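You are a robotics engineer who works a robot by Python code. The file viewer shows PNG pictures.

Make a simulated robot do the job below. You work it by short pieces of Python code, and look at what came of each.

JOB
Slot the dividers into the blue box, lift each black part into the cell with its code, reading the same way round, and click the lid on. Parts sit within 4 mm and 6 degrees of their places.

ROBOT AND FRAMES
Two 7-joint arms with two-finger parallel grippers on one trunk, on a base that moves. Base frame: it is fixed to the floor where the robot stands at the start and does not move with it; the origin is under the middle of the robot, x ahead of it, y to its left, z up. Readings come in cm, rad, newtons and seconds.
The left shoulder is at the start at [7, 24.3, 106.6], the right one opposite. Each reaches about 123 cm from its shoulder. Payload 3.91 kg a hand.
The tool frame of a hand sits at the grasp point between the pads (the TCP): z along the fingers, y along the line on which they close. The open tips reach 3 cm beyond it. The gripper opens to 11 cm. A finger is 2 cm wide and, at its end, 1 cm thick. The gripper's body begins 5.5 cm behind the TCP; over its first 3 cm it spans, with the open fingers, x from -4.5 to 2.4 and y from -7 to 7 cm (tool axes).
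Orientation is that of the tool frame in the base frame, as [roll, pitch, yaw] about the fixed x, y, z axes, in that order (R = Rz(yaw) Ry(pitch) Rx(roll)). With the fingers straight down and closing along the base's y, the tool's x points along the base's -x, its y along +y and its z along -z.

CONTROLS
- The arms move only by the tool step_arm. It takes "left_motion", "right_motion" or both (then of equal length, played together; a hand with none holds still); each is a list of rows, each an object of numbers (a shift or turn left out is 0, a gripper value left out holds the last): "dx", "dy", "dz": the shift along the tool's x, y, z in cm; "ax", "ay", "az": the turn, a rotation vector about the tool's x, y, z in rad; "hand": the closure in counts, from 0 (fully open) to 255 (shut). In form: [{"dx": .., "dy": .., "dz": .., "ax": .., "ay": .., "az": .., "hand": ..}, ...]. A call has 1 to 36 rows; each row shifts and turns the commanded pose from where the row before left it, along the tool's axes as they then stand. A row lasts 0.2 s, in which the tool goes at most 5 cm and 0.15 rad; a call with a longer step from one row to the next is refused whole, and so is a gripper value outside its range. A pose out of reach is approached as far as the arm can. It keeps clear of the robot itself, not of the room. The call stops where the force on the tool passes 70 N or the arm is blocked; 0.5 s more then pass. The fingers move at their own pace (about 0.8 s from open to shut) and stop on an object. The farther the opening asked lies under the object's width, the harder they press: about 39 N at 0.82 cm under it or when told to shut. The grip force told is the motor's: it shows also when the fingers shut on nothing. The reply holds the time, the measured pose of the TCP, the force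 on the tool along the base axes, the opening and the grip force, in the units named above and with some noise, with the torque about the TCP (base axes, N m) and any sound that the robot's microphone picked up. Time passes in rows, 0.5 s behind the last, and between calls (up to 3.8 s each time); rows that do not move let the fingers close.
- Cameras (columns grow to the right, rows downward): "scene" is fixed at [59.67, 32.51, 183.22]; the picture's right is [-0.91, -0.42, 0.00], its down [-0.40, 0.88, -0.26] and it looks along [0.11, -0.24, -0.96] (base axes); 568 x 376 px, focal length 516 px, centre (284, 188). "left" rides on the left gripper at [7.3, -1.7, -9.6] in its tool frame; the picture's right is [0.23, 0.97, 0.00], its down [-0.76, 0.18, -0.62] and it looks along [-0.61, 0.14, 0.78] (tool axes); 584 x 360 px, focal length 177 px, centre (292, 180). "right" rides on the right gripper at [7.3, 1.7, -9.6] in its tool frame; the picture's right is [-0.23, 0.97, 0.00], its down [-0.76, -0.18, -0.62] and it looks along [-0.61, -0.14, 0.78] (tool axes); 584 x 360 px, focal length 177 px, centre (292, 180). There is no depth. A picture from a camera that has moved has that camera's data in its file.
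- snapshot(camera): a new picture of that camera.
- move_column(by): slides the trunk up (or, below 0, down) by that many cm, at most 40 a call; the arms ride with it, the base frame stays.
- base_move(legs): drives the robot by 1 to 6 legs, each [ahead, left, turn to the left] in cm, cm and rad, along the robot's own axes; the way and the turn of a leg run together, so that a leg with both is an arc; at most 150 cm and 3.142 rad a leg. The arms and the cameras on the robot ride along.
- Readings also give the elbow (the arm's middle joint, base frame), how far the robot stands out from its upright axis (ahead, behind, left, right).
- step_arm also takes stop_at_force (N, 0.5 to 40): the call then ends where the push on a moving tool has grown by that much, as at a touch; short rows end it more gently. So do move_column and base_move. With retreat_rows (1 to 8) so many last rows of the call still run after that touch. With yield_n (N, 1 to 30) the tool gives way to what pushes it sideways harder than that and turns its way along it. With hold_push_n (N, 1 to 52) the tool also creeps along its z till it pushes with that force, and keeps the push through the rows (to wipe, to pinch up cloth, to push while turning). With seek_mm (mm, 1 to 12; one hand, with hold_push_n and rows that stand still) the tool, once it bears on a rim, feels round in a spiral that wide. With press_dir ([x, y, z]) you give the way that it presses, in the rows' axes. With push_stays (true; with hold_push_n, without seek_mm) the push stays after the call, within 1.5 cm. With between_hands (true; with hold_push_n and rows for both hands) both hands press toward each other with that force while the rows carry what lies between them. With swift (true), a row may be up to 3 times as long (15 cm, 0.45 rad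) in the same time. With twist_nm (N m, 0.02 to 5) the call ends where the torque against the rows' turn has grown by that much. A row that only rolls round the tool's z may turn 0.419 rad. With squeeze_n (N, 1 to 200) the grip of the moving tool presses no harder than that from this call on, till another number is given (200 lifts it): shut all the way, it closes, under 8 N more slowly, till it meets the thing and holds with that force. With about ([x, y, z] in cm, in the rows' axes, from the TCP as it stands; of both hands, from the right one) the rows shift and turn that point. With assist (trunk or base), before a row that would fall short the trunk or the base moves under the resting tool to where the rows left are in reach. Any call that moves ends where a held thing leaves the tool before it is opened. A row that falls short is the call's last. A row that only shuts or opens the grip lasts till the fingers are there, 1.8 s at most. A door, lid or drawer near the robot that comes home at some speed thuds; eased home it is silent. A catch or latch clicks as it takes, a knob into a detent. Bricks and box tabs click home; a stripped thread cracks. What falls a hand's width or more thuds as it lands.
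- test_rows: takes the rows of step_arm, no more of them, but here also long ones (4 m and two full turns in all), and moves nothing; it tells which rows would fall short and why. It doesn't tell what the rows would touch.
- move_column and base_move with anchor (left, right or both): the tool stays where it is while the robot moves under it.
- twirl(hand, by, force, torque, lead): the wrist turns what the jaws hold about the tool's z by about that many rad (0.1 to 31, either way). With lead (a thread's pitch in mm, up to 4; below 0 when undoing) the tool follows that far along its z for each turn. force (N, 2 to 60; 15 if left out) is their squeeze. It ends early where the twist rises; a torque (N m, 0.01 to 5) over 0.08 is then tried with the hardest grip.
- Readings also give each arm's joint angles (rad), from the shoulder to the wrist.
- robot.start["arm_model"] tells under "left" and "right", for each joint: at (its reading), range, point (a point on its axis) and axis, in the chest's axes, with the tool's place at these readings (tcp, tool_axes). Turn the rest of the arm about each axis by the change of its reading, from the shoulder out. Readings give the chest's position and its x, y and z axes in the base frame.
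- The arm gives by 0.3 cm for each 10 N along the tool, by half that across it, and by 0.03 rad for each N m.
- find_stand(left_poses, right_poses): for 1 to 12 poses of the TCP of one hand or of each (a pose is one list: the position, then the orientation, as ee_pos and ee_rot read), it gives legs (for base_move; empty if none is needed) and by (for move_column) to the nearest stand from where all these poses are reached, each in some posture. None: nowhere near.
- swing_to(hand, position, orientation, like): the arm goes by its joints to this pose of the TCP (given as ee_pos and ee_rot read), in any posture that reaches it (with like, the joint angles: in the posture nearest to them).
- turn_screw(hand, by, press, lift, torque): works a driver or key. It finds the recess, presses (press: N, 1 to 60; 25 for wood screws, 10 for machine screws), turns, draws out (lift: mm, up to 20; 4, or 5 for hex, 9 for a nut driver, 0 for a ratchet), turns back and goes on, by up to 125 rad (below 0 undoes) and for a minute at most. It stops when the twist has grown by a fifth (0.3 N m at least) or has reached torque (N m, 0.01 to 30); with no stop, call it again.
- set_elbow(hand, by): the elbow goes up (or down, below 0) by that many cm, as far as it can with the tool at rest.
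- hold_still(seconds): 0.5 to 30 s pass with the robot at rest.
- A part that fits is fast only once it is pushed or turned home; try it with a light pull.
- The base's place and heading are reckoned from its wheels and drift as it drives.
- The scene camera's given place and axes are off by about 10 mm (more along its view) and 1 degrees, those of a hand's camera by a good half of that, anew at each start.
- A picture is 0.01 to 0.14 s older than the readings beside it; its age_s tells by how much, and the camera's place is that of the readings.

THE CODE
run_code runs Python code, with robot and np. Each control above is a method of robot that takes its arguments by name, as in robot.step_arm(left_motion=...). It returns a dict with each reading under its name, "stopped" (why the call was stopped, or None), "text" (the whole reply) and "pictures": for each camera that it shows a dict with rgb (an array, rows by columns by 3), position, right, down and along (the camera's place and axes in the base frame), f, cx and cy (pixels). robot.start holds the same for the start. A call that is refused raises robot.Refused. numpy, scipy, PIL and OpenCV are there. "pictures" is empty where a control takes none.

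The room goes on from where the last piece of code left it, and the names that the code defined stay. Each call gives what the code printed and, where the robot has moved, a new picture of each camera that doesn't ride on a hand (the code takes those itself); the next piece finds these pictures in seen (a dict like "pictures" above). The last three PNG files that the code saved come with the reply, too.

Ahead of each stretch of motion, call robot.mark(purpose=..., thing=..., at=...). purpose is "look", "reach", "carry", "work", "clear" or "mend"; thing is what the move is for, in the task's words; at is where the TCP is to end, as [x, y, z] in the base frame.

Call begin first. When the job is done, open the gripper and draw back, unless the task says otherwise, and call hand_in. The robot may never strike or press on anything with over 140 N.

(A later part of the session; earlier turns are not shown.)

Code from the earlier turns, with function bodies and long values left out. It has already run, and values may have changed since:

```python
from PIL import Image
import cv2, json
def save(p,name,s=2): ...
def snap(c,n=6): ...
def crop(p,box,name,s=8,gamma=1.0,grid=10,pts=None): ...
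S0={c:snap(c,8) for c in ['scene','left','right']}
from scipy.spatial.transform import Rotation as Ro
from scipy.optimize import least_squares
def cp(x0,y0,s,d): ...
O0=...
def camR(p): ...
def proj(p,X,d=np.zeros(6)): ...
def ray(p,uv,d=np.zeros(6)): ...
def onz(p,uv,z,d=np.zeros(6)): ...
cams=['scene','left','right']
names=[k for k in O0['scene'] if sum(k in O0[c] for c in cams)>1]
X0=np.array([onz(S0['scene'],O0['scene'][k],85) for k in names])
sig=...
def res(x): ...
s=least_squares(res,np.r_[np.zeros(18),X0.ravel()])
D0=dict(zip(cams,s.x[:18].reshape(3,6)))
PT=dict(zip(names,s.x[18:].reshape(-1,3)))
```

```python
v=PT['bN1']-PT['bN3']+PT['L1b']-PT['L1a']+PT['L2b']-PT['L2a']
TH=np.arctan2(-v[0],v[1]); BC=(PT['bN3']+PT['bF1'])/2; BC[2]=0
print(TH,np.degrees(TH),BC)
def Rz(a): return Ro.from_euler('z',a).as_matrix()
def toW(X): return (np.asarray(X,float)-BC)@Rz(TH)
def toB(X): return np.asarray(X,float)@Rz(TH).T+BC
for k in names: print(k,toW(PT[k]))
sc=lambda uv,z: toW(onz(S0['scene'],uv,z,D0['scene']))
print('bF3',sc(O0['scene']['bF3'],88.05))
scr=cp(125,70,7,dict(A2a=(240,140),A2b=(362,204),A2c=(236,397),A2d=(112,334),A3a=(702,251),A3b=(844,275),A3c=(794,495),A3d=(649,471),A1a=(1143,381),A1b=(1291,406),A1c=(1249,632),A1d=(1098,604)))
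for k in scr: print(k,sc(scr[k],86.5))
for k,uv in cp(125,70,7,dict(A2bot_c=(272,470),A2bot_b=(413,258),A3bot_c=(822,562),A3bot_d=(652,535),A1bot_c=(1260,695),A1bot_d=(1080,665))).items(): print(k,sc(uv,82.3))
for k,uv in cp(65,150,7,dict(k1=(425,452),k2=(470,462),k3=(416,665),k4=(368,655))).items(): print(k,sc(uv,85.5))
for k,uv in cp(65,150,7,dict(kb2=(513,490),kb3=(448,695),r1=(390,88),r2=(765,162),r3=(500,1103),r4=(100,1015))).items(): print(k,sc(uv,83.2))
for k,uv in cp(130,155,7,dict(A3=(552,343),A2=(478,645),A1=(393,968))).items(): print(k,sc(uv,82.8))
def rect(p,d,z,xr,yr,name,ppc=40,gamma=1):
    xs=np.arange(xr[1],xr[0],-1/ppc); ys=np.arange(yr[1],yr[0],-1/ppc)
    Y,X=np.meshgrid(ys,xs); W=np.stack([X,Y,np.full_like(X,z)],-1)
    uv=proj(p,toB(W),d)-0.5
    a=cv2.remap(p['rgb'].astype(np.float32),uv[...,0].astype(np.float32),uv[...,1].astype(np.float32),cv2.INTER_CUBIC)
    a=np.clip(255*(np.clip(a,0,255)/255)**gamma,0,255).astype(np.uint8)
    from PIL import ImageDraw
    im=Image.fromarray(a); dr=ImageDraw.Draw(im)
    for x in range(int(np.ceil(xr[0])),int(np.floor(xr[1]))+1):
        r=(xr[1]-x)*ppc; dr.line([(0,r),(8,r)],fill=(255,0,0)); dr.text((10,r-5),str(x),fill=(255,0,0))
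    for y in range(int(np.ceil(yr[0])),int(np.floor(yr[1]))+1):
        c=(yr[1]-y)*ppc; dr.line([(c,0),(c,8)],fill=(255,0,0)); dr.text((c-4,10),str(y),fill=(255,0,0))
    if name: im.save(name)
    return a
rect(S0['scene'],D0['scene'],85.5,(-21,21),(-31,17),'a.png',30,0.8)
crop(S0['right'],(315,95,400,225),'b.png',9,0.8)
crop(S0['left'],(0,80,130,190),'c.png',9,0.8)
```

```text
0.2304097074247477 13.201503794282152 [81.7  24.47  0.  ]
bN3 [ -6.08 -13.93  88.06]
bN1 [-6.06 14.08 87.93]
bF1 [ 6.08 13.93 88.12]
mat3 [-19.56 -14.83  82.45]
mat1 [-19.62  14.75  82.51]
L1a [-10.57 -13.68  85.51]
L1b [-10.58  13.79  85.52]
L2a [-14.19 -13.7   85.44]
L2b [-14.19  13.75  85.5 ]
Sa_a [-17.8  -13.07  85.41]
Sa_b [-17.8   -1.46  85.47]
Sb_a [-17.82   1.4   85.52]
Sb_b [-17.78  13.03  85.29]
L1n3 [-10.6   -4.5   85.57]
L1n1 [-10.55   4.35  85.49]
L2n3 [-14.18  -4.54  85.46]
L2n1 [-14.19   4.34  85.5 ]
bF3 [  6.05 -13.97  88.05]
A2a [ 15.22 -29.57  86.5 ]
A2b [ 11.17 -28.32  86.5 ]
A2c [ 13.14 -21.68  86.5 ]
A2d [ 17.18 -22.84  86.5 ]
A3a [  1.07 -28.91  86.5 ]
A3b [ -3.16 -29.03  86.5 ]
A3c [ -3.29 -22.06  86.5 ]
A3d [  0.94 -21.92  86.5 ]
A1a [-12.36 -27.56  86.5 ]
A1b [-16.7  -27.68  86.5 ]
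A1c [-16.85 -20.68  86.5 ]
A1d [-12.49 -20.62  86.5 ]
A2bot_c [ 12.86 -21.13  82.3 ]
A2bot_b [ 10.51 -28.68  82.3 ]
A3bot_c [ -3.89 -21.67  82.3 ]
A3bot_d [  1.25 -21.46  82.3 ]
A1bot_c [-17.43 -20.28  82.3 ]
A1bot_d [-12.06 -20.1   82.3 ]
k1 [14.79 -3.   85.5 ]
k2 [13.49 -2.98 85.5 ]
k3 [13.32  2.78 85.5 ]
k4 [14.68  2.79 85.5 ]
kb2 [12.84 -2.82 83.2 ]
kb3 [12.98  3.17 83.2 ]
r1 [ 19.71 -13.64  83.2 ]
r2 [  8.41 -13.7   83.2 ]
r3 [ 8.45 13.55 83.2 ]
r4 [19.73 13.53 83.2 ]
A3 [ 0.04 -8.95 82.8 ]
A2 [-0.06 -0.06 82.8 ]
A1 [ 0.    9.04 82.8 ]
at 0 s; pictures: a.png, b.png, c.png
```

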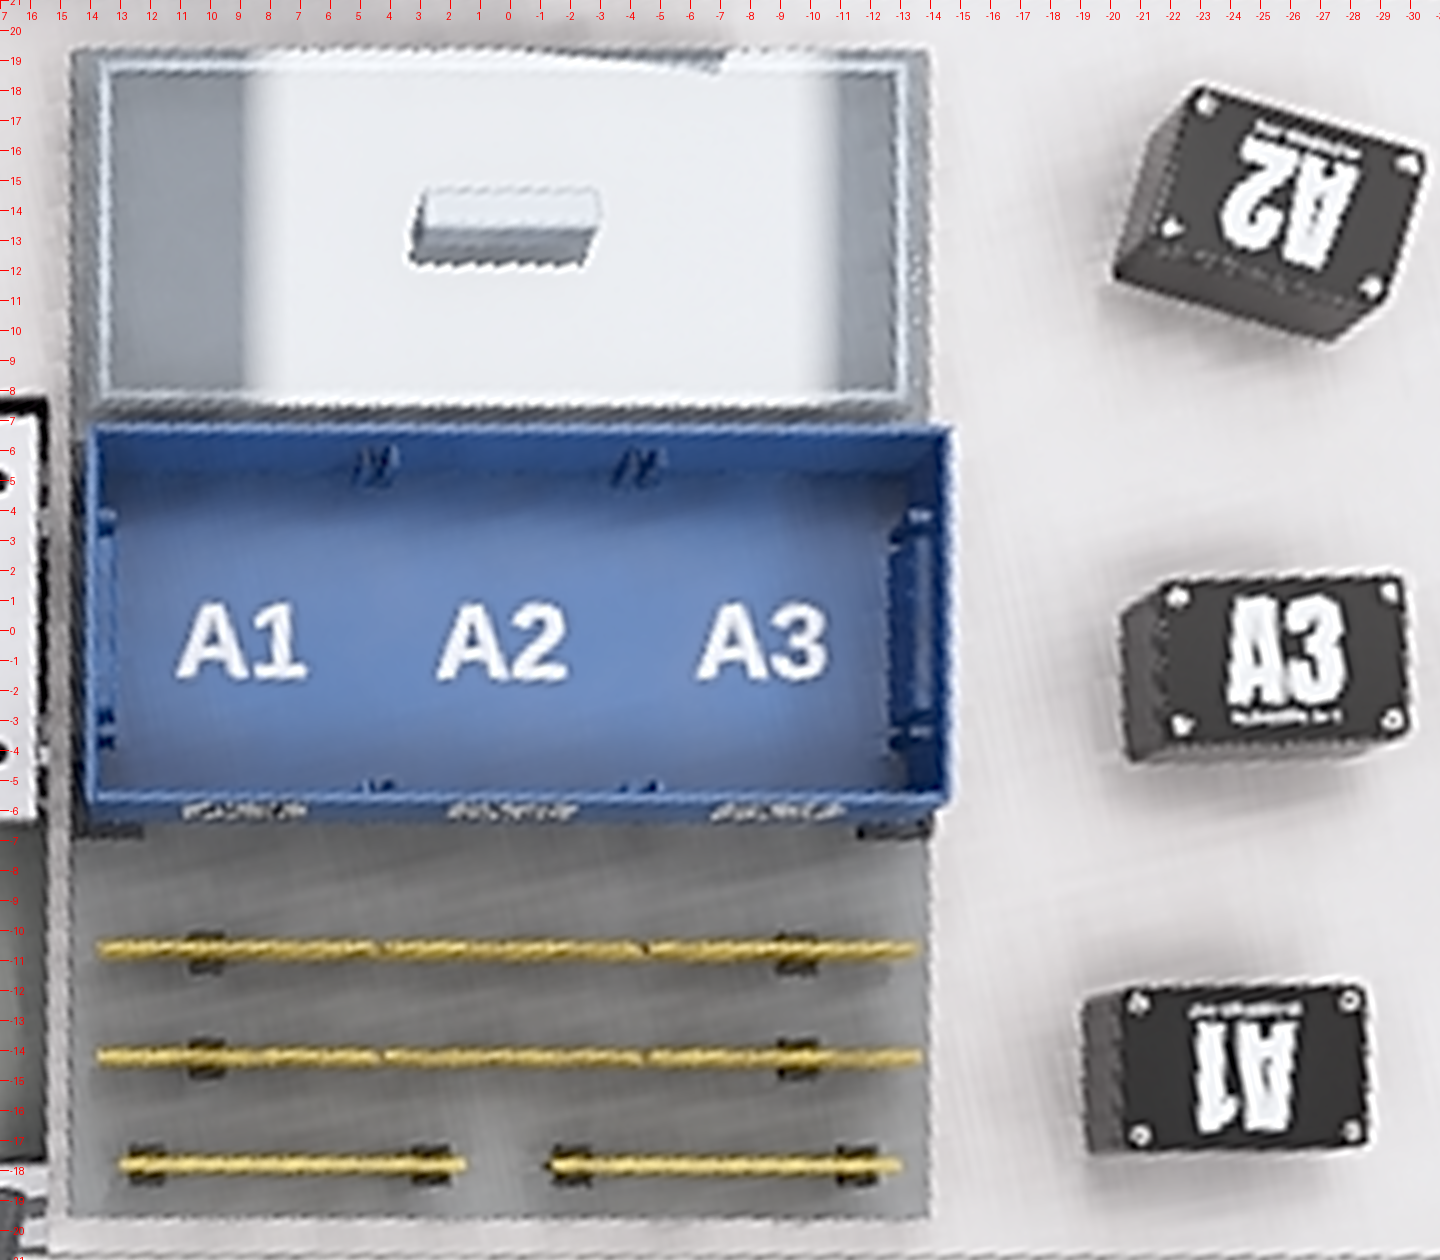

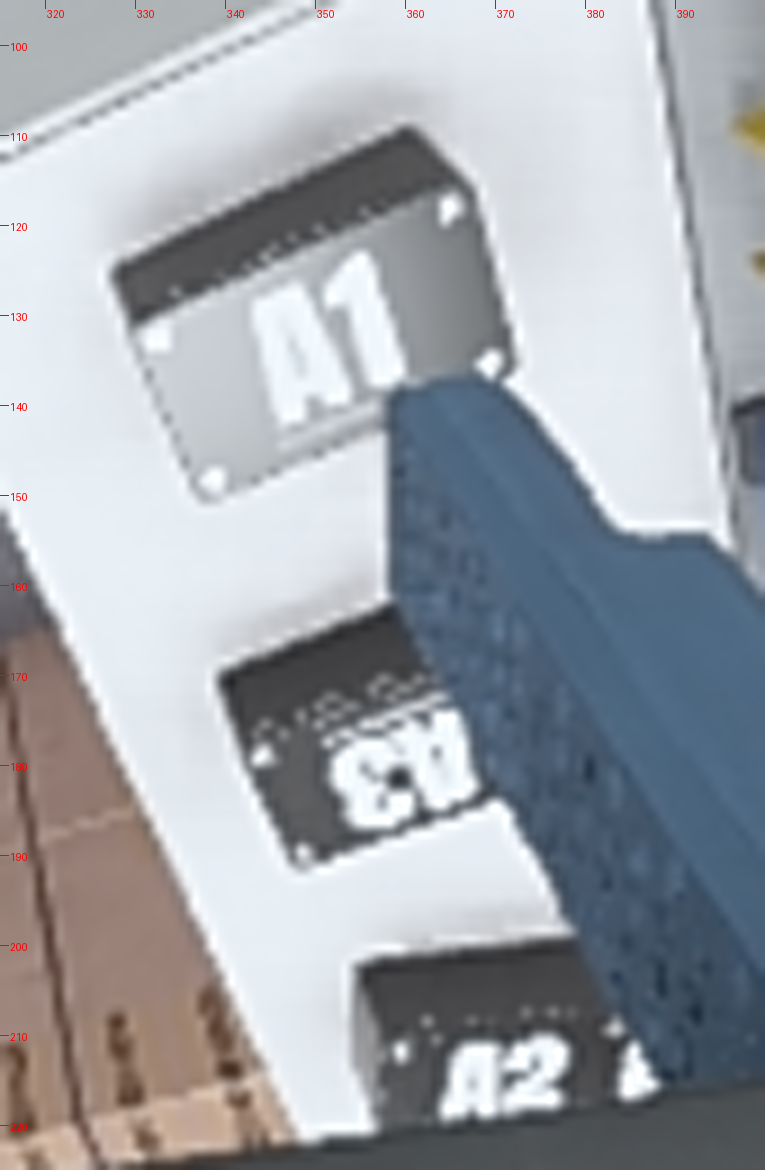

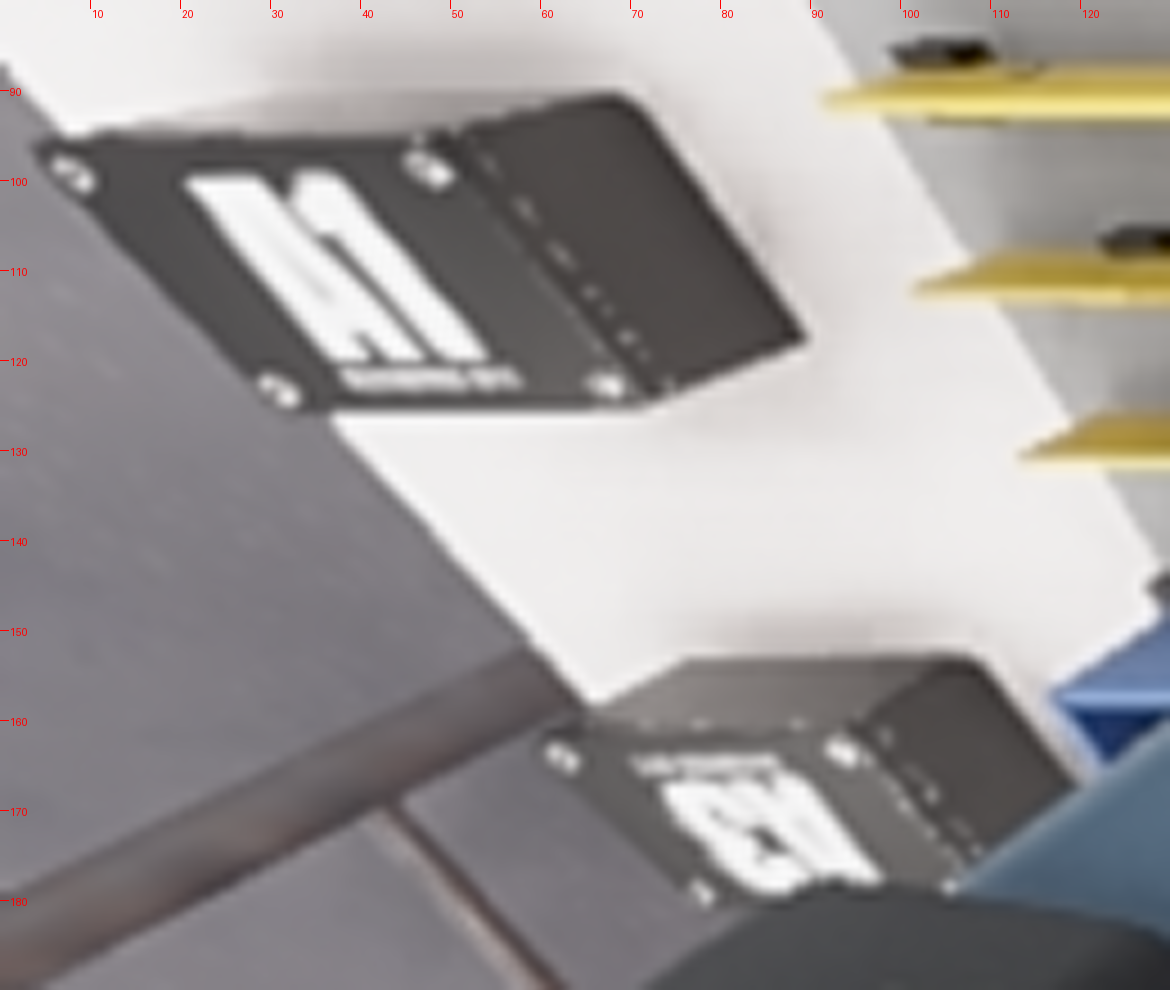

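```python
st=robot.start
def pose(r,h): return np.array(r[h+'_ee_pos'],float),Ro.from_euler('xyz',r[h+'_ee_rot']).as_matrix()
MNT={}
np.set_printoptions(precision=3,suppress=True,linewidth=160)
for h in ['left','right']:
    p,R=pose(st,h); c=S0[h]
    MNT[h]=((c['position']-p)@R, R.T@camR(c)); print(h,MNT[h])
    tips=np.array([[x,y,z] for x in(-1,1) for y in(-5.49,5.49) for z in (3,0,-3)])
    uv=proj(c,p+tips@R.T); print(uv[::3]); print(proj(c,p+tips@R.T,D0[h])[::3])
    crop(c,(130,105,470,255),h+'.png',5,0.8,pts=uv)
r=robot.snapshot(camera='left'); print(r.keys(), r['text'])
for i in range(4):
    q=robot.snapshot(camera='left')['pictures']['left']; print(q['position'],list(q['right']),list(q['along']))
```

```text
left (array([ 7.391, -1.61 , -9.541]), array([[ 0.228, -0.762, -0.607],
       [ 0.974,  0.179,  0.14 ],
       [ 0.002, -0.623,  0.783]]))
[[222.075 153.892]
 [348.142 178.395]
 [221.763 130.928]
 [358.28  159.86 ]]
[[218.796 146.822]
 [351.457 173.268]
 [218.173 121.793]
 [362.56  153.455]]
right (array([ 7.329,  1.849, -9.533]), array([[-0.229, -0.762, -0.606],
       [ 0.974, -0.179, -0.142],
       [-0.001, -0.622,  0.783]]))
[[233.422 178.5  ]
 [359.286 153.964]
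 [223.064 159.967]
 [359.317 130.971]]
[[237.285 183.589]
 [357.131 161.139]
 [227.844 166.275]
 [356.964 139.955]]
dict_keys(['stopped', 'text', 'taken', 'pictures']) taken
[ 51.26  39.87 119.59] [np.float64(-0.2281), np.float64(0.9737), np.float64(-0.0016)] [np.float64(0.6066), np.float64(0.1409), np.float64(-0.7824)]
[ 51.26  39.87 119.59] [np.float64(-0.2281), np.float64(0.9737), np.float64(-0.0016)] [np.float64(0.6066), np.float64(0.1409), np.float64(-0.7824)]
[ 51.26  39.87 119.59] [np.float64(-0.2281), np.float64(0.9737), np.float64(-0.0016)] [np.float64(0.6066), np.float64(0.1409), np.float64(-0.7824)]
[ 51.26  39.87 119.59] [np.float64(-0.2281), np.float64(0.9737), np.float64(-0.0016)] [np.float64(0.6066), np.float64(0.1409), np.float64(-0.7824)]
at 0 s; pictures: left.png, right.png
```

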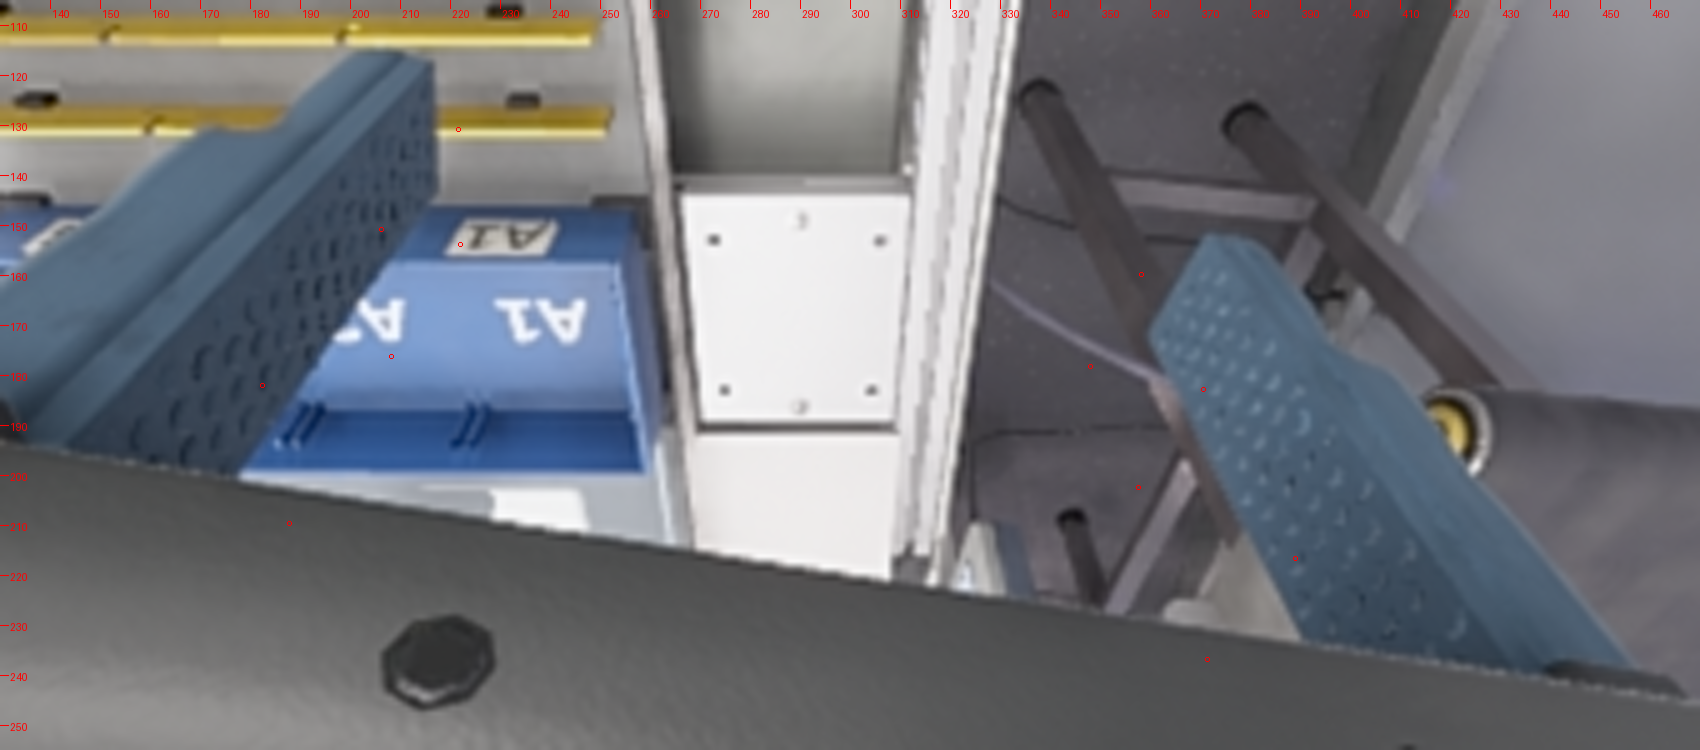

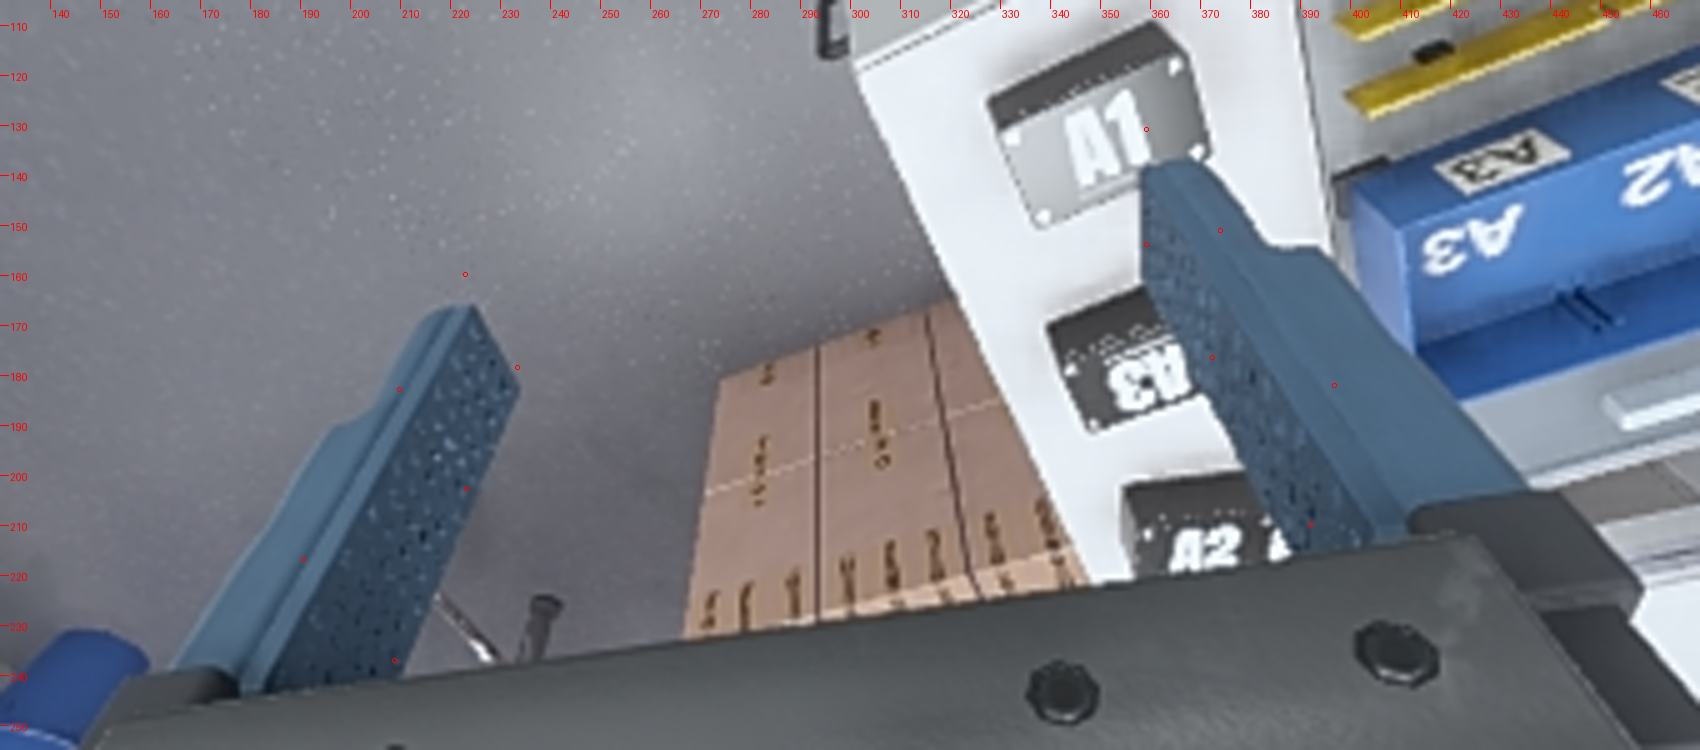

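```python
def blob(p,uv,rad,dark=True,it=3):
    g=p['rgb'].mean(2); u,v=uv
    for _ in range(it):
        ys,xs=np.mgrid[0:g.shape[0],0:g.shape[1]]
        d=np.hypot(xs+.5-u,ys+.5-v); m=d<rad; ring=(d>=rad)&(d<rad+1.5)
        bg=np.median(g[ring]) if dark else np.percentile(g[m|ring],40)
        w=(bg-g) if dark else (g-bg); w=np.clip(w-0.25*w[m].max(),0,0.4*w[m].max())*m
        u,v=((xs+.5)*w).sum()/w.sum(),((ys+.5)*w).sum()/w.sum()
    return (u,v)
FO={'left':cp(130,105,5,dict(mp=(434,62),mm=(437,193),pp=(1204,236),pm=(1148,335))),
    'right':cp(130,105,5,dict(mp=(473,305),mm=(521,388),pp=(1141,168),pm=(1141,280)))}
FL={'left':cp(130,105,5,dict(mp=(62,447),mm=(238,478),pp=(1507,660),pm=(1302,637))),
    'right':cp(130,105,5,dict(mp=(268,692),mm=(398,678),pp=(1377,543),pm=(1293,552)))}
SC={'left':[blob(S0['left'],(a/2,b/2),r) for a,b,r in [(225,447,19),(434,473,14),(834,526,13),(965,543,13)]],
    'right':[blob(S0['right'],(a/2,b/2),r) for a,b,r in [(317,531,9),(412,520,9),(685,487,10),(817,471,12)]]}
print(SC)
O0['scene'].update(scr)
O0['right'].update(cp(315,95,9,dict(A1b=(156,337),A1c=(450,206),A1d=(489,362),A1a=(212,481),A3b=(262,755),A3a=(304,854),A2b=(402,1051))))
O0['left'].update(cp(0,80,9,dict(A1b=(73,174),A1c=(428,168),A1d=(606,385),A1a=(280,391),A3b=(562,756),A3c=(843,751),A3a=(703,892))))
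names=[k for k in O0['scene'] if sum(k in O0[c] for c in cams)>1]
X0=np.array([onz(S0['scene'],O0['scene'][k],85) for k in names])
def toolcam(h):
    s=1 if h=='left' else -1
    R=np.array([[.2285*s,-.762,-.6065],[.9737,.179*s,.141*s],[0,-.6225,.7826]])
    return dict(position=np.array([7.35,-1.725*s,-9.55]),right=R[:,0],down=R[:,1],along=R[:,2],f=177.4,cx=292,cy=180)
sg={'m':-1,'p':1}
def fingres(h,d,g):
    tc=toolcam(h); r=[]
    tz,w,sx,sz,y1,y2=g
    for k in FO[h]:
        X=np.array([sg[k[1]]*w,sg[k[0]]*5.5,tz]); a=proj(tc,X,d); r+=list((a-FO[h][k])/0.4)
        b=proj(tc,X-[0,0,5],d); t=(b-a)/np.linalg.norm(b-a); q=np.array(FL[h][k])-a; r.append((t[0]*q[1]-t[1]*q[0])/0.6)
    for y,uv in zip([-y2,-y1,y1,y2],SC[h]): r+=list((proj(tc,[sx,y,sz],d)-uv)/1.0)
    return r
def res(x):
    D=x[:18].reshape(3,6);g=x[18:24];X=x[24:].reshape(-1,3);r=[(g[0]-3)/0.1,(g[1]-1)/0.05]
    for i,c in enumerate(cams):
        r+=list(D[i]/sig[c])
        if i: r+=fingres(c,D[i],g)
        for j,k in enumerate(names):
            if k in O0[c]: r+=list((proj(S0[c],X[j],D[i])-O0[c][k])/0.3)
    return np.array(r)
s=least_squares(res,np.r_[np.zeros(18),3,1,2.4,-6.5,2,4,X0.ravel()])
print(s.cost,len(s.fun)); D0=dict(zip(cams,s.x[:18].reshape(3,6))); G=s.x[18:24]; print(G)
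for c in cams: print(c,D0[c][:3],np.degrees(D0[c][3:]))
for h in cams[1:]: print(np.array(fingres(h,D0[h],G)))
PT=dict(zip(names,s.x[24:].reshape(-1,3)))
v=PT['bN1']-PT['bN3']+PT['L1b']-PT['L1a']+PT['L2b']-PT['L2a']
TH=np.arctan2(-v[0],v[1]); BC=(PT['bN3']+PT['bF1'])/2; BC[2]=0
print(TH,np.degrees(TH),BC)
for k in names: print(k,toW(PT[k]))
```

```text
{'left': [(np.float64(114.16450224505837), np.float64(221.6024123157487)), (np.float64(218.10642271369562), np.float64(236.78915788751036)), (np.float64(415.72511368557815), np.float64(262.62872996968383)), (np.float64(480.8571271781862), np.float64(271.1913529268885))], 'right': [(np.float64(159.24751239949478), np.float64(265.4297849727365)), (np.float64(206.2644374472357), np.float64(259.8739019325986)), (np.float64(342.60011466228235), np.float64(243.35826519065844)), (np.float64(409.29066888906425), np.float64(235.33639312202706))]}
39.01359884710492 200
[ 2.967  0.952  2.306 -6.254  2.475  4.513]
scene [-0.603  0.168  0.537] [ 0.756  0.237 -0.406]
left [-0.274  0.418  1.66 ] [-0.146  0.086 -0.086]
right [ 0.252 -0.395 -0.322] [ 0.307 -0.47  -0.35 ]
[-0.235 -0.104  1.209  0.124 -0.386 -0.892  1.591 -0.817 -0.765 -0.288  0.617 -1.008 -0.386  1.032 -0.002 -0.57   0.33  -0.633 -0.073 -0.766]
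[ 0.708  0.124 -2.023  0.429  0.999  0.935 -0.297  1.318  1.257 -0.017 -2.28  -1.2   -0.031  0.002  0.44  -0.068  0.008  0.35  -0.215  0.499]
0.22937409399636535 13.142167515628769 [82.065 24.357  0.   ]
bN3 [ -6.057 -13.88   87.559]
bN1 [-6.053 14.022 87.316]
bF1 [ 6.057 13.88  87.46 ]
mat3 [-19.528 -14.815  82.021]
mat1 [-19.579  14.673  81.987]
L1a [-10.551 -13.65   85.034]
L1b [-10.558  13.721  84.915]
L2a [-14.161 -13.673  84.976]
L2b [-14.159  13.683  84.907]
Sa_a [-17.768 -13.041  84.962]
Sa_b [-17.765  -1.473  84.978]
Sb_a [-17.778   1.381  85.01 ]
Sb_b [-17.743  12.974  84.786]
L1n3 [-10.581  -4.499  85.065]
L1n1 [-10.53    4.321  84.947]
L2n3 [-14.153  -4.533  84.97 ]
L2n1 [-14.163   4.308  84.966]
A2b [ 11.276 -28.433  85.637]
A3a [  1.227 -29.058  85.516]
A3b [ -3.098 -29.147  85.627]
A3c [ -3.218 -22.199  85.549]
A1a [-12.295 -27.754  85.571]
A1b [-16.616 -27.835  85.566]
A1c [-16.746 -20.805  85.596]
A1d [-12.443 -20.769  85.557]
at 0 s; pictures: none, as the robot has not moved
```

```python
from scipy.spatial.transform import Slerp
RD=np.diag([-1.,1,-1])
def RW(a): return Rz(TH+a)@RD      # fingers down, a = yaw against the box frame
LAST=dict(robot.start)
def cnt(o): return int(round(np.clip(255*(1-o/11.0),0,255)))
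def mkrows(p0,R0,poses,hands=None):
    rows=[];p,R=p0,R0
    for i,(q,S) in enumerate(poses):
        d=R.T@(q-p); a=Ro.from_matrix(R.T@S).as_rotvec()
        row=dict(dx=float(d[0]),dy=float(d[1]),dz=float(d[2]),ax=float(a[0]),ay=float(a[1]),az=float(a[2]))
        if hands is not None and hands[i] is not None: row['hand']=hands[i]
        rows.append(row); p,R=q,S
    return rows
def smooth(pts,rad=3):
    pts=[np.asarray(p,float) for p in pts]; out=[pts[0]]
    for i in range(1,len(pts)-1):
        a,b,c=pts[i-1:i+2]; la,lc=np.linalg.norm(a-b),np.linalg.norm(c-b)
        A=b+(a-b)*min(rad/la,.5 if i>1 else .9); C=b+(c-b)*min(rad/lc,.5 if i<len(pts)-2 else .9)
        for t in np.linspace(0,1,15): out.append((1-t)**2*A+2*t*(1-t)*b+t*t*C)
    out.append(pts[-1]); out=np.array(out)
    s=np.r_[0,np.cumsum(np.linalg.norm(np.diff(out,axis=0),axis=1)+1e-9)]
    return out,s
def plan(p0,R0,way,R1,turn=None,span=(0,1),v=3.5,w=0.14,rad=3,ramp=2.0):
    # turn: signed yaw to go through (else the short way); span: part of the path in which it turns
    P,s=smooth([p0]+list(way),rad); L=s[-1]
    M=R1@R0.T; y=np.arctan2(M[1,0]-M[0,1],M[0,0]+M[1,1])
    if turn is not None: y+=2*np.pi*round((turn-y)/(2*np.pi))
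    e=Ro.from_matrix(R1@(Rz(y)@R0).T).as_rotvec(); ang=np.hypot(y,np.linalg.norm(e))
    u=np.linspace(0,1,600); f=np.clip((u-span[0])/(span[1]-span[0]),0,1)
    dt=np.maximum(np.diff(u)*L/v,np.diff(f)*ang/w)+1e-9; T=np.r_[0,np.cumsum(dt)]
    n=max(1,int(np.ceil(T[-1]+min(ramp,T[-1]))))
    tt=np.linspace(0,n,400); rr=min(ramp,n/2); vel=np.clip(np.minimum(tt,n-tt)/rr,0,1); c=np.r_[0,np.cumsum((vel[1:]+vel[:-1])/2)]; c/=c[-1]
    uu=np.interp(np.interp(np.arange(1,n+1),tt,c)*T[-1],T,u)
    out=[]
    for x in uu:
        g=np.interp(x,u,f)
        out.append((np.array([np.interp(x*L,s,P[:,k]) for k in range(3)]),Ro.from_rotvec(e*g).as_matrix()@Rz(y*g)@R0))
    return out
def tcp_from_cam(p,h):
    tc=toolcam(h); R=camR(p)@camR(tc).T; return p['position']-R@tc['position'],R
def show(r,h):
    p,R=pose(r,h); M=Rz(-TH)@R@RD; y=np.arctan2(M[1,0],M[0,0])
    print(h,'W',toW(p),'yaw %.2f'%np.degrees(y),'z-axis W',(Rz(-TH)@R[:,2])[:2].round(4).tolist(),'F_W',np.array(r[h+'_contact_force'])@Rz(TH),'T_W',np.array(r[h+'_torque'])@Rz(TH),'open',r[h+'_opening'],'grip',r[h+'_grasp_force'],'stopped',r['stopped'],'t',r['clock'])
    ex={k:v for k,v in r.items() if k not in robot.start}
    if ex: print(ex)
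def step(**kw):
    global LAST
    r=robot.step_arm(**kw); LAST=r
    for h in ['left','right']:
        if h+'_motion' in kw: show(r,h)
    return r
h2=np.pi/2
def tst(h,lst):
    p,R=pose(LAST,h); r=robot.test_rows(**{h+'_motion':mkrows(p,R,[(toB(w),RW(a)) for w,a in lst])}); print(h,r['text'])
tst('left',[([-10.5,0,97],-h2),([-10.5,0,86],-h2),([-10.5,0,93],-h2),([3.1,0,93],-h2),([3.1,0,86],-h2),([-17.8,-7.2,93],-h2),([-17.8,-7.2,86],-h2),([0,-4.4,93],0),([0,-4.4,86],0),([-17.8,7.2,86],-h2),([0,4.4,86],0),([0,30,100],-h2),([14,0,86],-h2),([0,0,92],-h2)])
tst('right',[([-14.5,-24.3,95],-h2),([-14.5,-24.3,86],-h2),([-7,-8,95],-2*h2),([0,9,95],-3*h2),([0,9,87],-3*h2),([14.3,-25.6,95],-3*h2-.28),([14.3,-25.6,86],-3*h2-.28),([7,-12,95],-2*h2),([0,0,87],-h2),([-1,-25.6,86],-h2),([0,-9,87],-h2)])
for h,uvs in [('left',[(434,62),(400,52),(357,53),(290,100),(260,128),(205,128),(140,180),(100,220),(0,292)]),('right',[(1141,168),(1195,162),(1268,247),(1318,247),(1430,378),(1527,490)])]:
    for X,Y in uvs:
        c,v=ray(toolcam(h),(130+X/5,105+Y/5),D0[h]); print(h,c+v*(0.98-c[0])/v[0])
```

```text
left left hand would fall short: row 13, 14 (row 13: joint 1, 2 at its end (1 is at the shoulder); short by 3.9 cm and 0.0 rad; another posture of the arm reaches the last pose; with assist the robot looks for a place from which the rows are in reach)
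right every row is in reach
left [ 0.98  -5.472  2.9  ]
left [ 0.98  -5.918  2.974]
left [ 0.98  -6.325  2.659]
left [ 0.98  -6.426  1.063]
left [ 0.98  -6.398  0.316]
left [ 0.98  -6.82   0.088]
left [ 0.98  -6.799 -1.068]
left [ 0.98  -6.723 -1.785]
left [ 0.98  -6.766 -2.913]
right [0.98  5.516 2.993]
right [0.98  6.257 2.844]
right [0.98  6.335 0.306]
right [0.98  6.849 0.107]
right [ 0.98   6.83  -2.497]
right [ 0.98   6.828 -4.063]
at 0 s; pictures: scene
```

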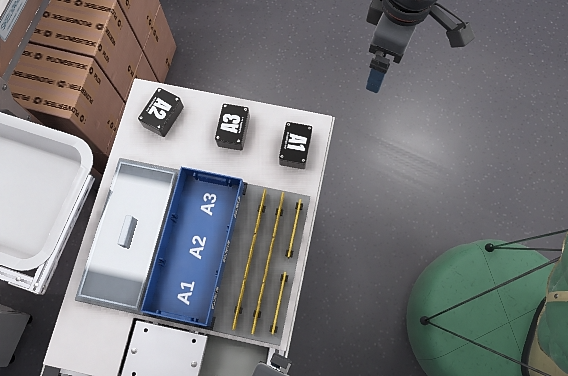

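```python
VIEWS=[]
def look(h,tag,n=6):
    p=snap(h,n); p['cam']=h; p['tag']=tag; p['read']={k:v for k,v in LAST.items() if k not in('pictures','arm_model','text')}; VIEWS.append(p)
    if h!='scene': print(tag,'cam-derived TCP minus reading',tcp_from_cam(p,h)[0]-pose(LAST,h)[0], Ro.from_matrix(tcp_from_cam(p,h)[1]@pose(LAST,h)[1].T).as_rotvec().round(4).tolist())
    return p
def rows_to(h,wayW,a,opening=None,R1=None,start=None,**kw):
    p,R=start if start is not None else pose(LAST,h)
    ps=plan(p,R,[toB(w) for w in wayW],RW(a) if R1 is None else R1,**kw)
    return mkrows(p,R,ps,None if opening is None else [cnt(opening)]*len(ps))
robot.mark(purpose='reach',thing='first long divider',at=toB([-10.56,0,86]).tolist())
r=step(left_motion=rows_to('left',[[-13.5,8,99.5]],-np.radians(48),opening=2.2))
print(r['text'])
V1=look('left','way1'); save(V1,'a.png',3)
r=step(left_motion=rows_to('left',[[-10.56,0,93]],-h2))
V2=look('left','aboveL1'); save(V2,'b.png',3)
```

```text
left W [-13.788   7.864  99.73 ] yaw -47.78 z-axis W [-0.0028, -0.0052] F_W [0.406 0.419 0.3  ] T_W [-0.006 -0.07   0.01 ] open 2.17 grip 0.0 stopped None t 2.8
{"left joints allow a turn about the tool's z of": [3.316, -2.967]}
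clock: 2.8
left_ee_pos: [66.85, 28.88, 99.73]
left_ee_rot: [-3.136, 0.002, 2.537]
left_contact_force: [0.3, 0.5, 0.3]
left_torque: [0.01, -0.07, 0.01]
left_opening: 2.17
left_grasp_force: 0.0
left_joint angles: [-0.611, 2.344, 0.606, 2.049, 2.072, -1.168, 0.227]
left_elbow: [32.0, 61.67, 137.18]
right_ee_pos: [62.74, -13.33, 112.81]
right_ee_rot: [-3.14, 0.0, -3.141]
right_contact_force: [0.2, -0.6, 0.0]
right_torque: [-0.04, 0.0, -0.03]
right_opening: 10.98
right_grasp_force: 0.1
right_joint angles: [1.634, 0.71, -1.11, 2.028, -1.295, 1.993, -1.756]
right_elbow: [49.91, -56.94, 110.92]
left joints allow a turn about the tool's z of: [3.316, -2.967]
trunk travel left (down, up): [-51.1, 42.9]
robot x, y, heading: [-0.09, -0.03, 0.0]
stands out: [73.6, 27.0, 71.5, 66.2]
chest position: [0.88, 0.11, 106.39]
chest axes: [[1.0, -0.0001, -0.0087], [0.0001, 1.0, -0.0007], [0.0087, 0.0007, 1.0]]
way1 cam-derived TCP minus reading [0.124 0.258 0.079] [-0.0, -0.0019, -0.0025]
left W [-10.421   0.033  92.86 ] yaw -90.18 z-axis W [0.0056, 0.007] F_W [-0.068 -0.292  0.6  ] T_W [0.005 0.019 0.   ] open 2.17 grip 0.0 stopped None t 5.2
{"left joints allow a turn about the tool's z of": [2.618, -3.491]}
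aboveL1 cam-derived TCP minus reading [0.005 0.018 0.095] [-0.0022, -0.0004, -0.0009]
at 5 s; pictures: scene, a.png, b.png
```

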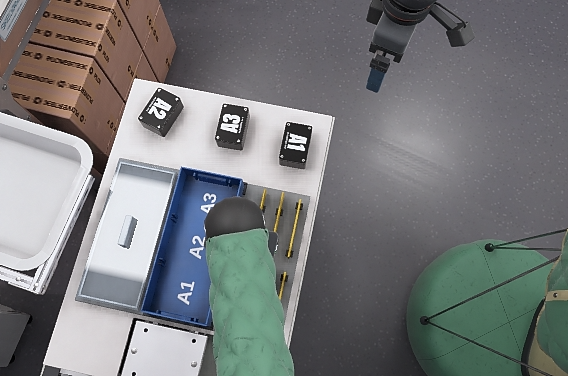

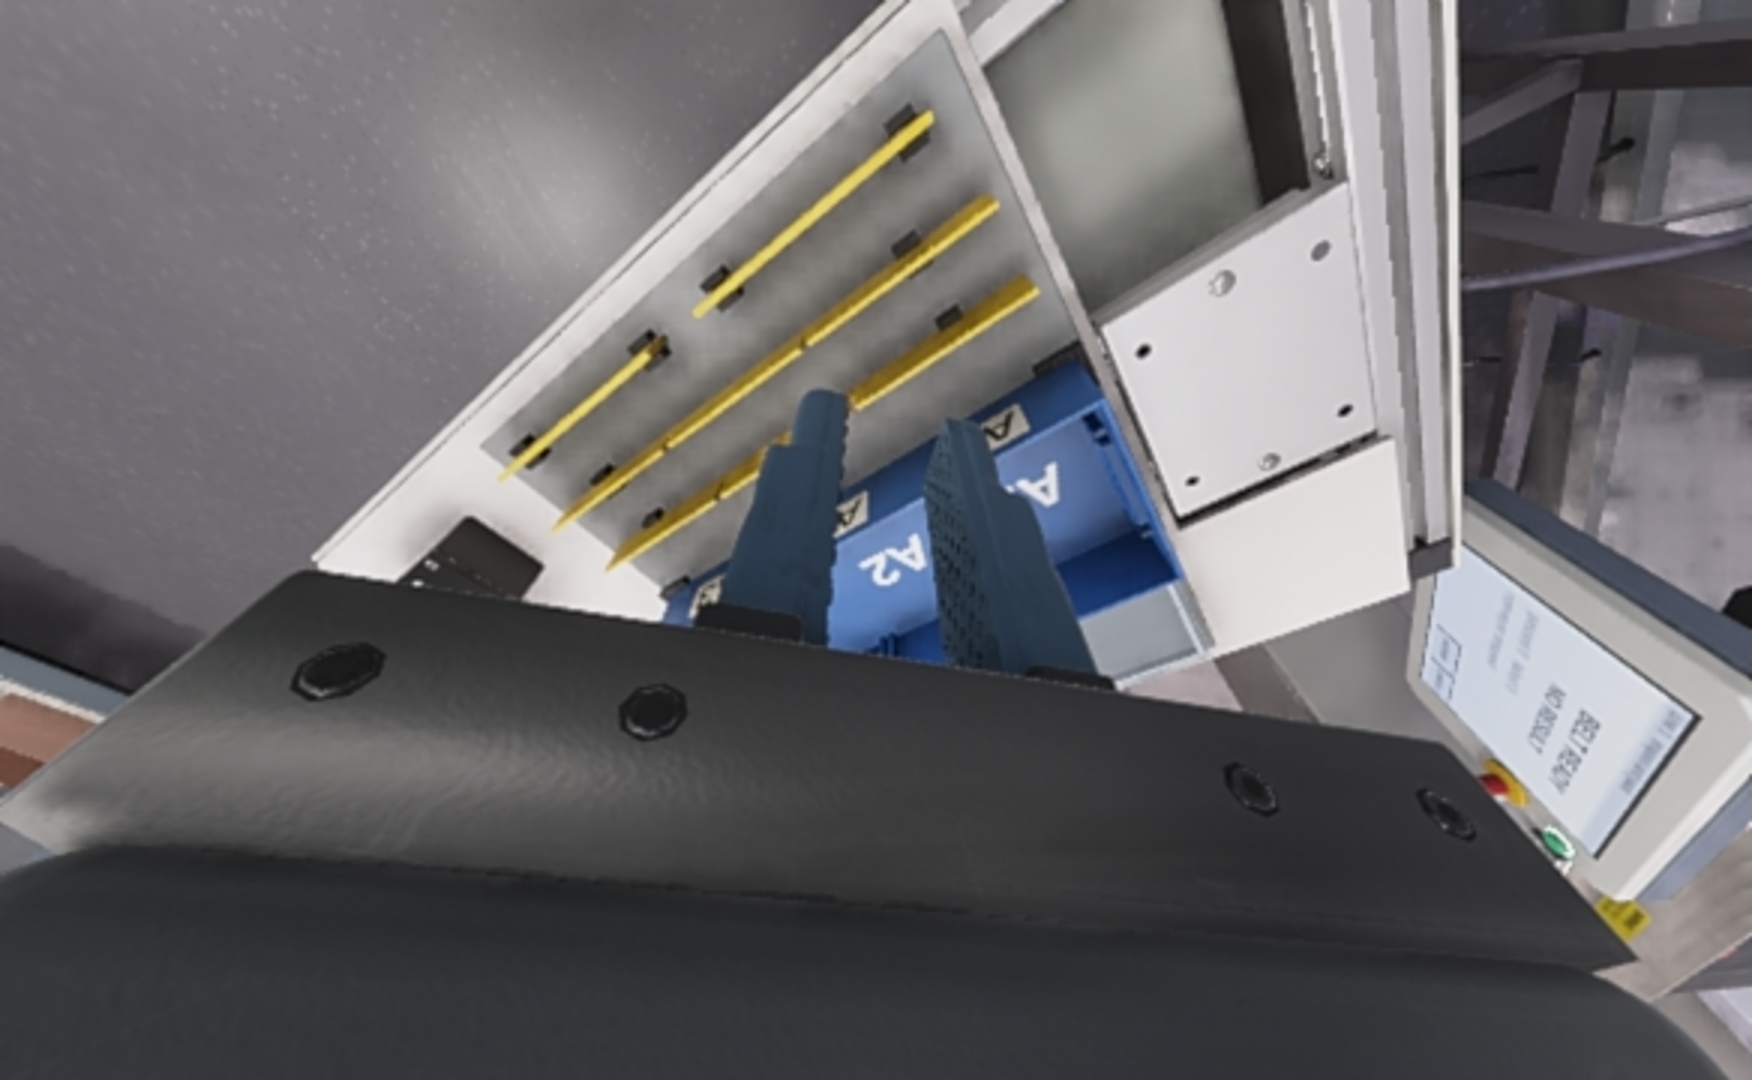

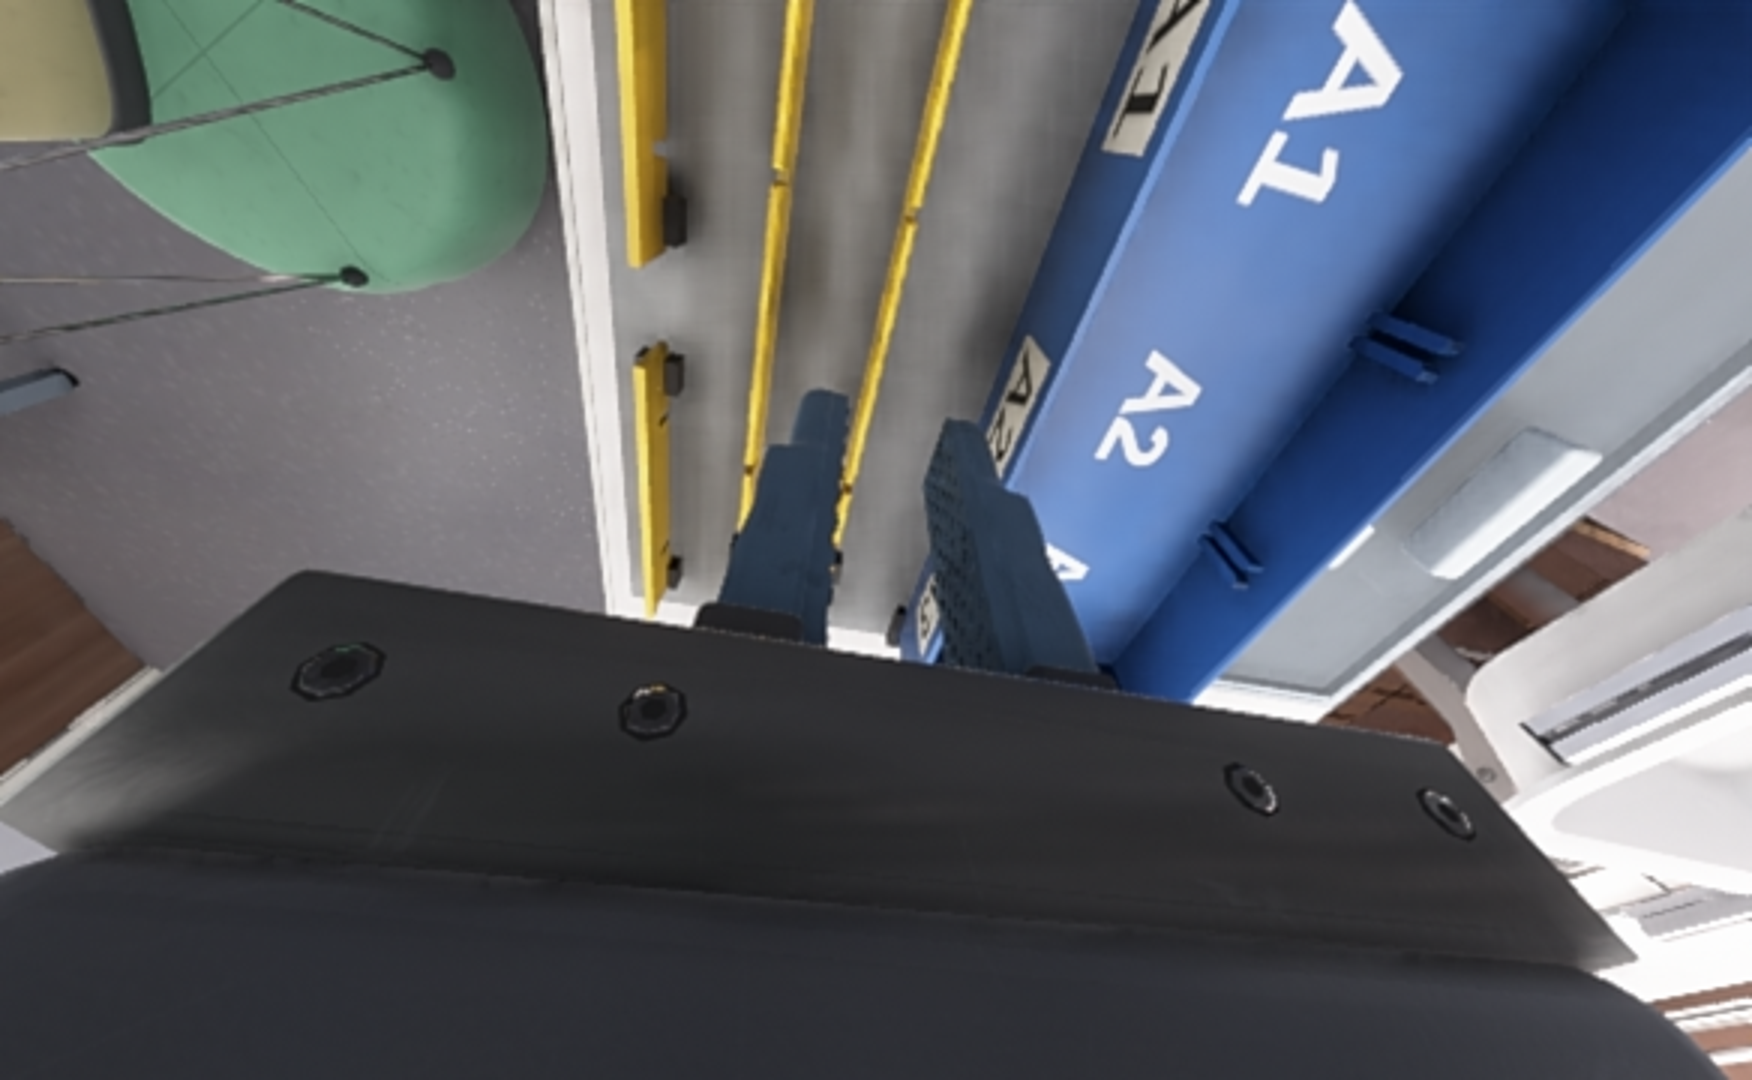

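```python
print(LAST['pictures'].keys())
def cur(h):
    return tcp_from_cam(robot.snapshot(camera=h)['pictures'][h],h)
def pw(p,R):
    M=Rz(-TH)@R@RD; return 'W %s yaw %.2f z-axis %s'%(toW(p),np.degrees(np.arctan2(M[1,0],M[0,0])),(Rz(-TH)@R[:,2])[:2].round(4).tolist())
print('V1',pw(*tcp_from_cam(V1,'left')));print('V2',pw(*tcp_from_cam(V2,'left')))
for i in range(4): print(pw(*cur('left')))
print('right',cur('right')[0],tcp_from_cam(S0['right'],'right')[0],LAST['right_ee_pos'])
V3=look('left','aboveL1b',8)
print(np.abs(V3['rgb']-V2['rgb']).mean(), cv2.phaseCorrelate(V2['rgb'][0:120,200:460].mean(2),V3['rgb'][0:120,200:460].mean(2)))
print(robot.test_rows(left_motion=[dict(dz=0.1)]))
crop(V3,(385,90,505,210),'a.png',10,0.6)
crop(V1,(330,80,420,230),'b.png',9,0.6)
crop(V3,(195,0,345,210),'c.png',7,0.9)
```

```text
dict_keys([])
V1 W [-13.609   8.087  99.809] yaw -47.93 z-axis [-0.0009, -0.0057]
V2 W [-10.412   0.049  92.955] yaw -90.23 z-axis [0.0055, 0.0048]
W [-10.412   0.049  92.955] yaw -90.23 z-axis [0.0055, 0.0048]
W [-10.412   0.049  92.955] yaw -90.23 z-axis [0.0055, 0.0048]
W [-10.412   0.049  92.955] yaw -90.23 z-axis [0.0055, 0.0048]
W [-10.412   0.049  92.955] yaw -90.23 z-axis [0.0055, 0.0048]
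right [ 62.737 -13.232 112.795] [ 62.777 -13.177 112.78 ] [62.8, -13.32, 112.7]
aboveL1b cam-derived TCP minus reading [0.005 0.018 0.095] [-0.0022, -0.0004, -0.0009]
5.766526284775072 ((-0.00814465329059999, 0.007288929024618085), 0.998055248070404)
{'stopped': None, 'text': 'every row is in reach', 'every row is in reach': '', 'pictures': {}}
at 5 s; pictures: scene, a.png, b.png, c.png
```

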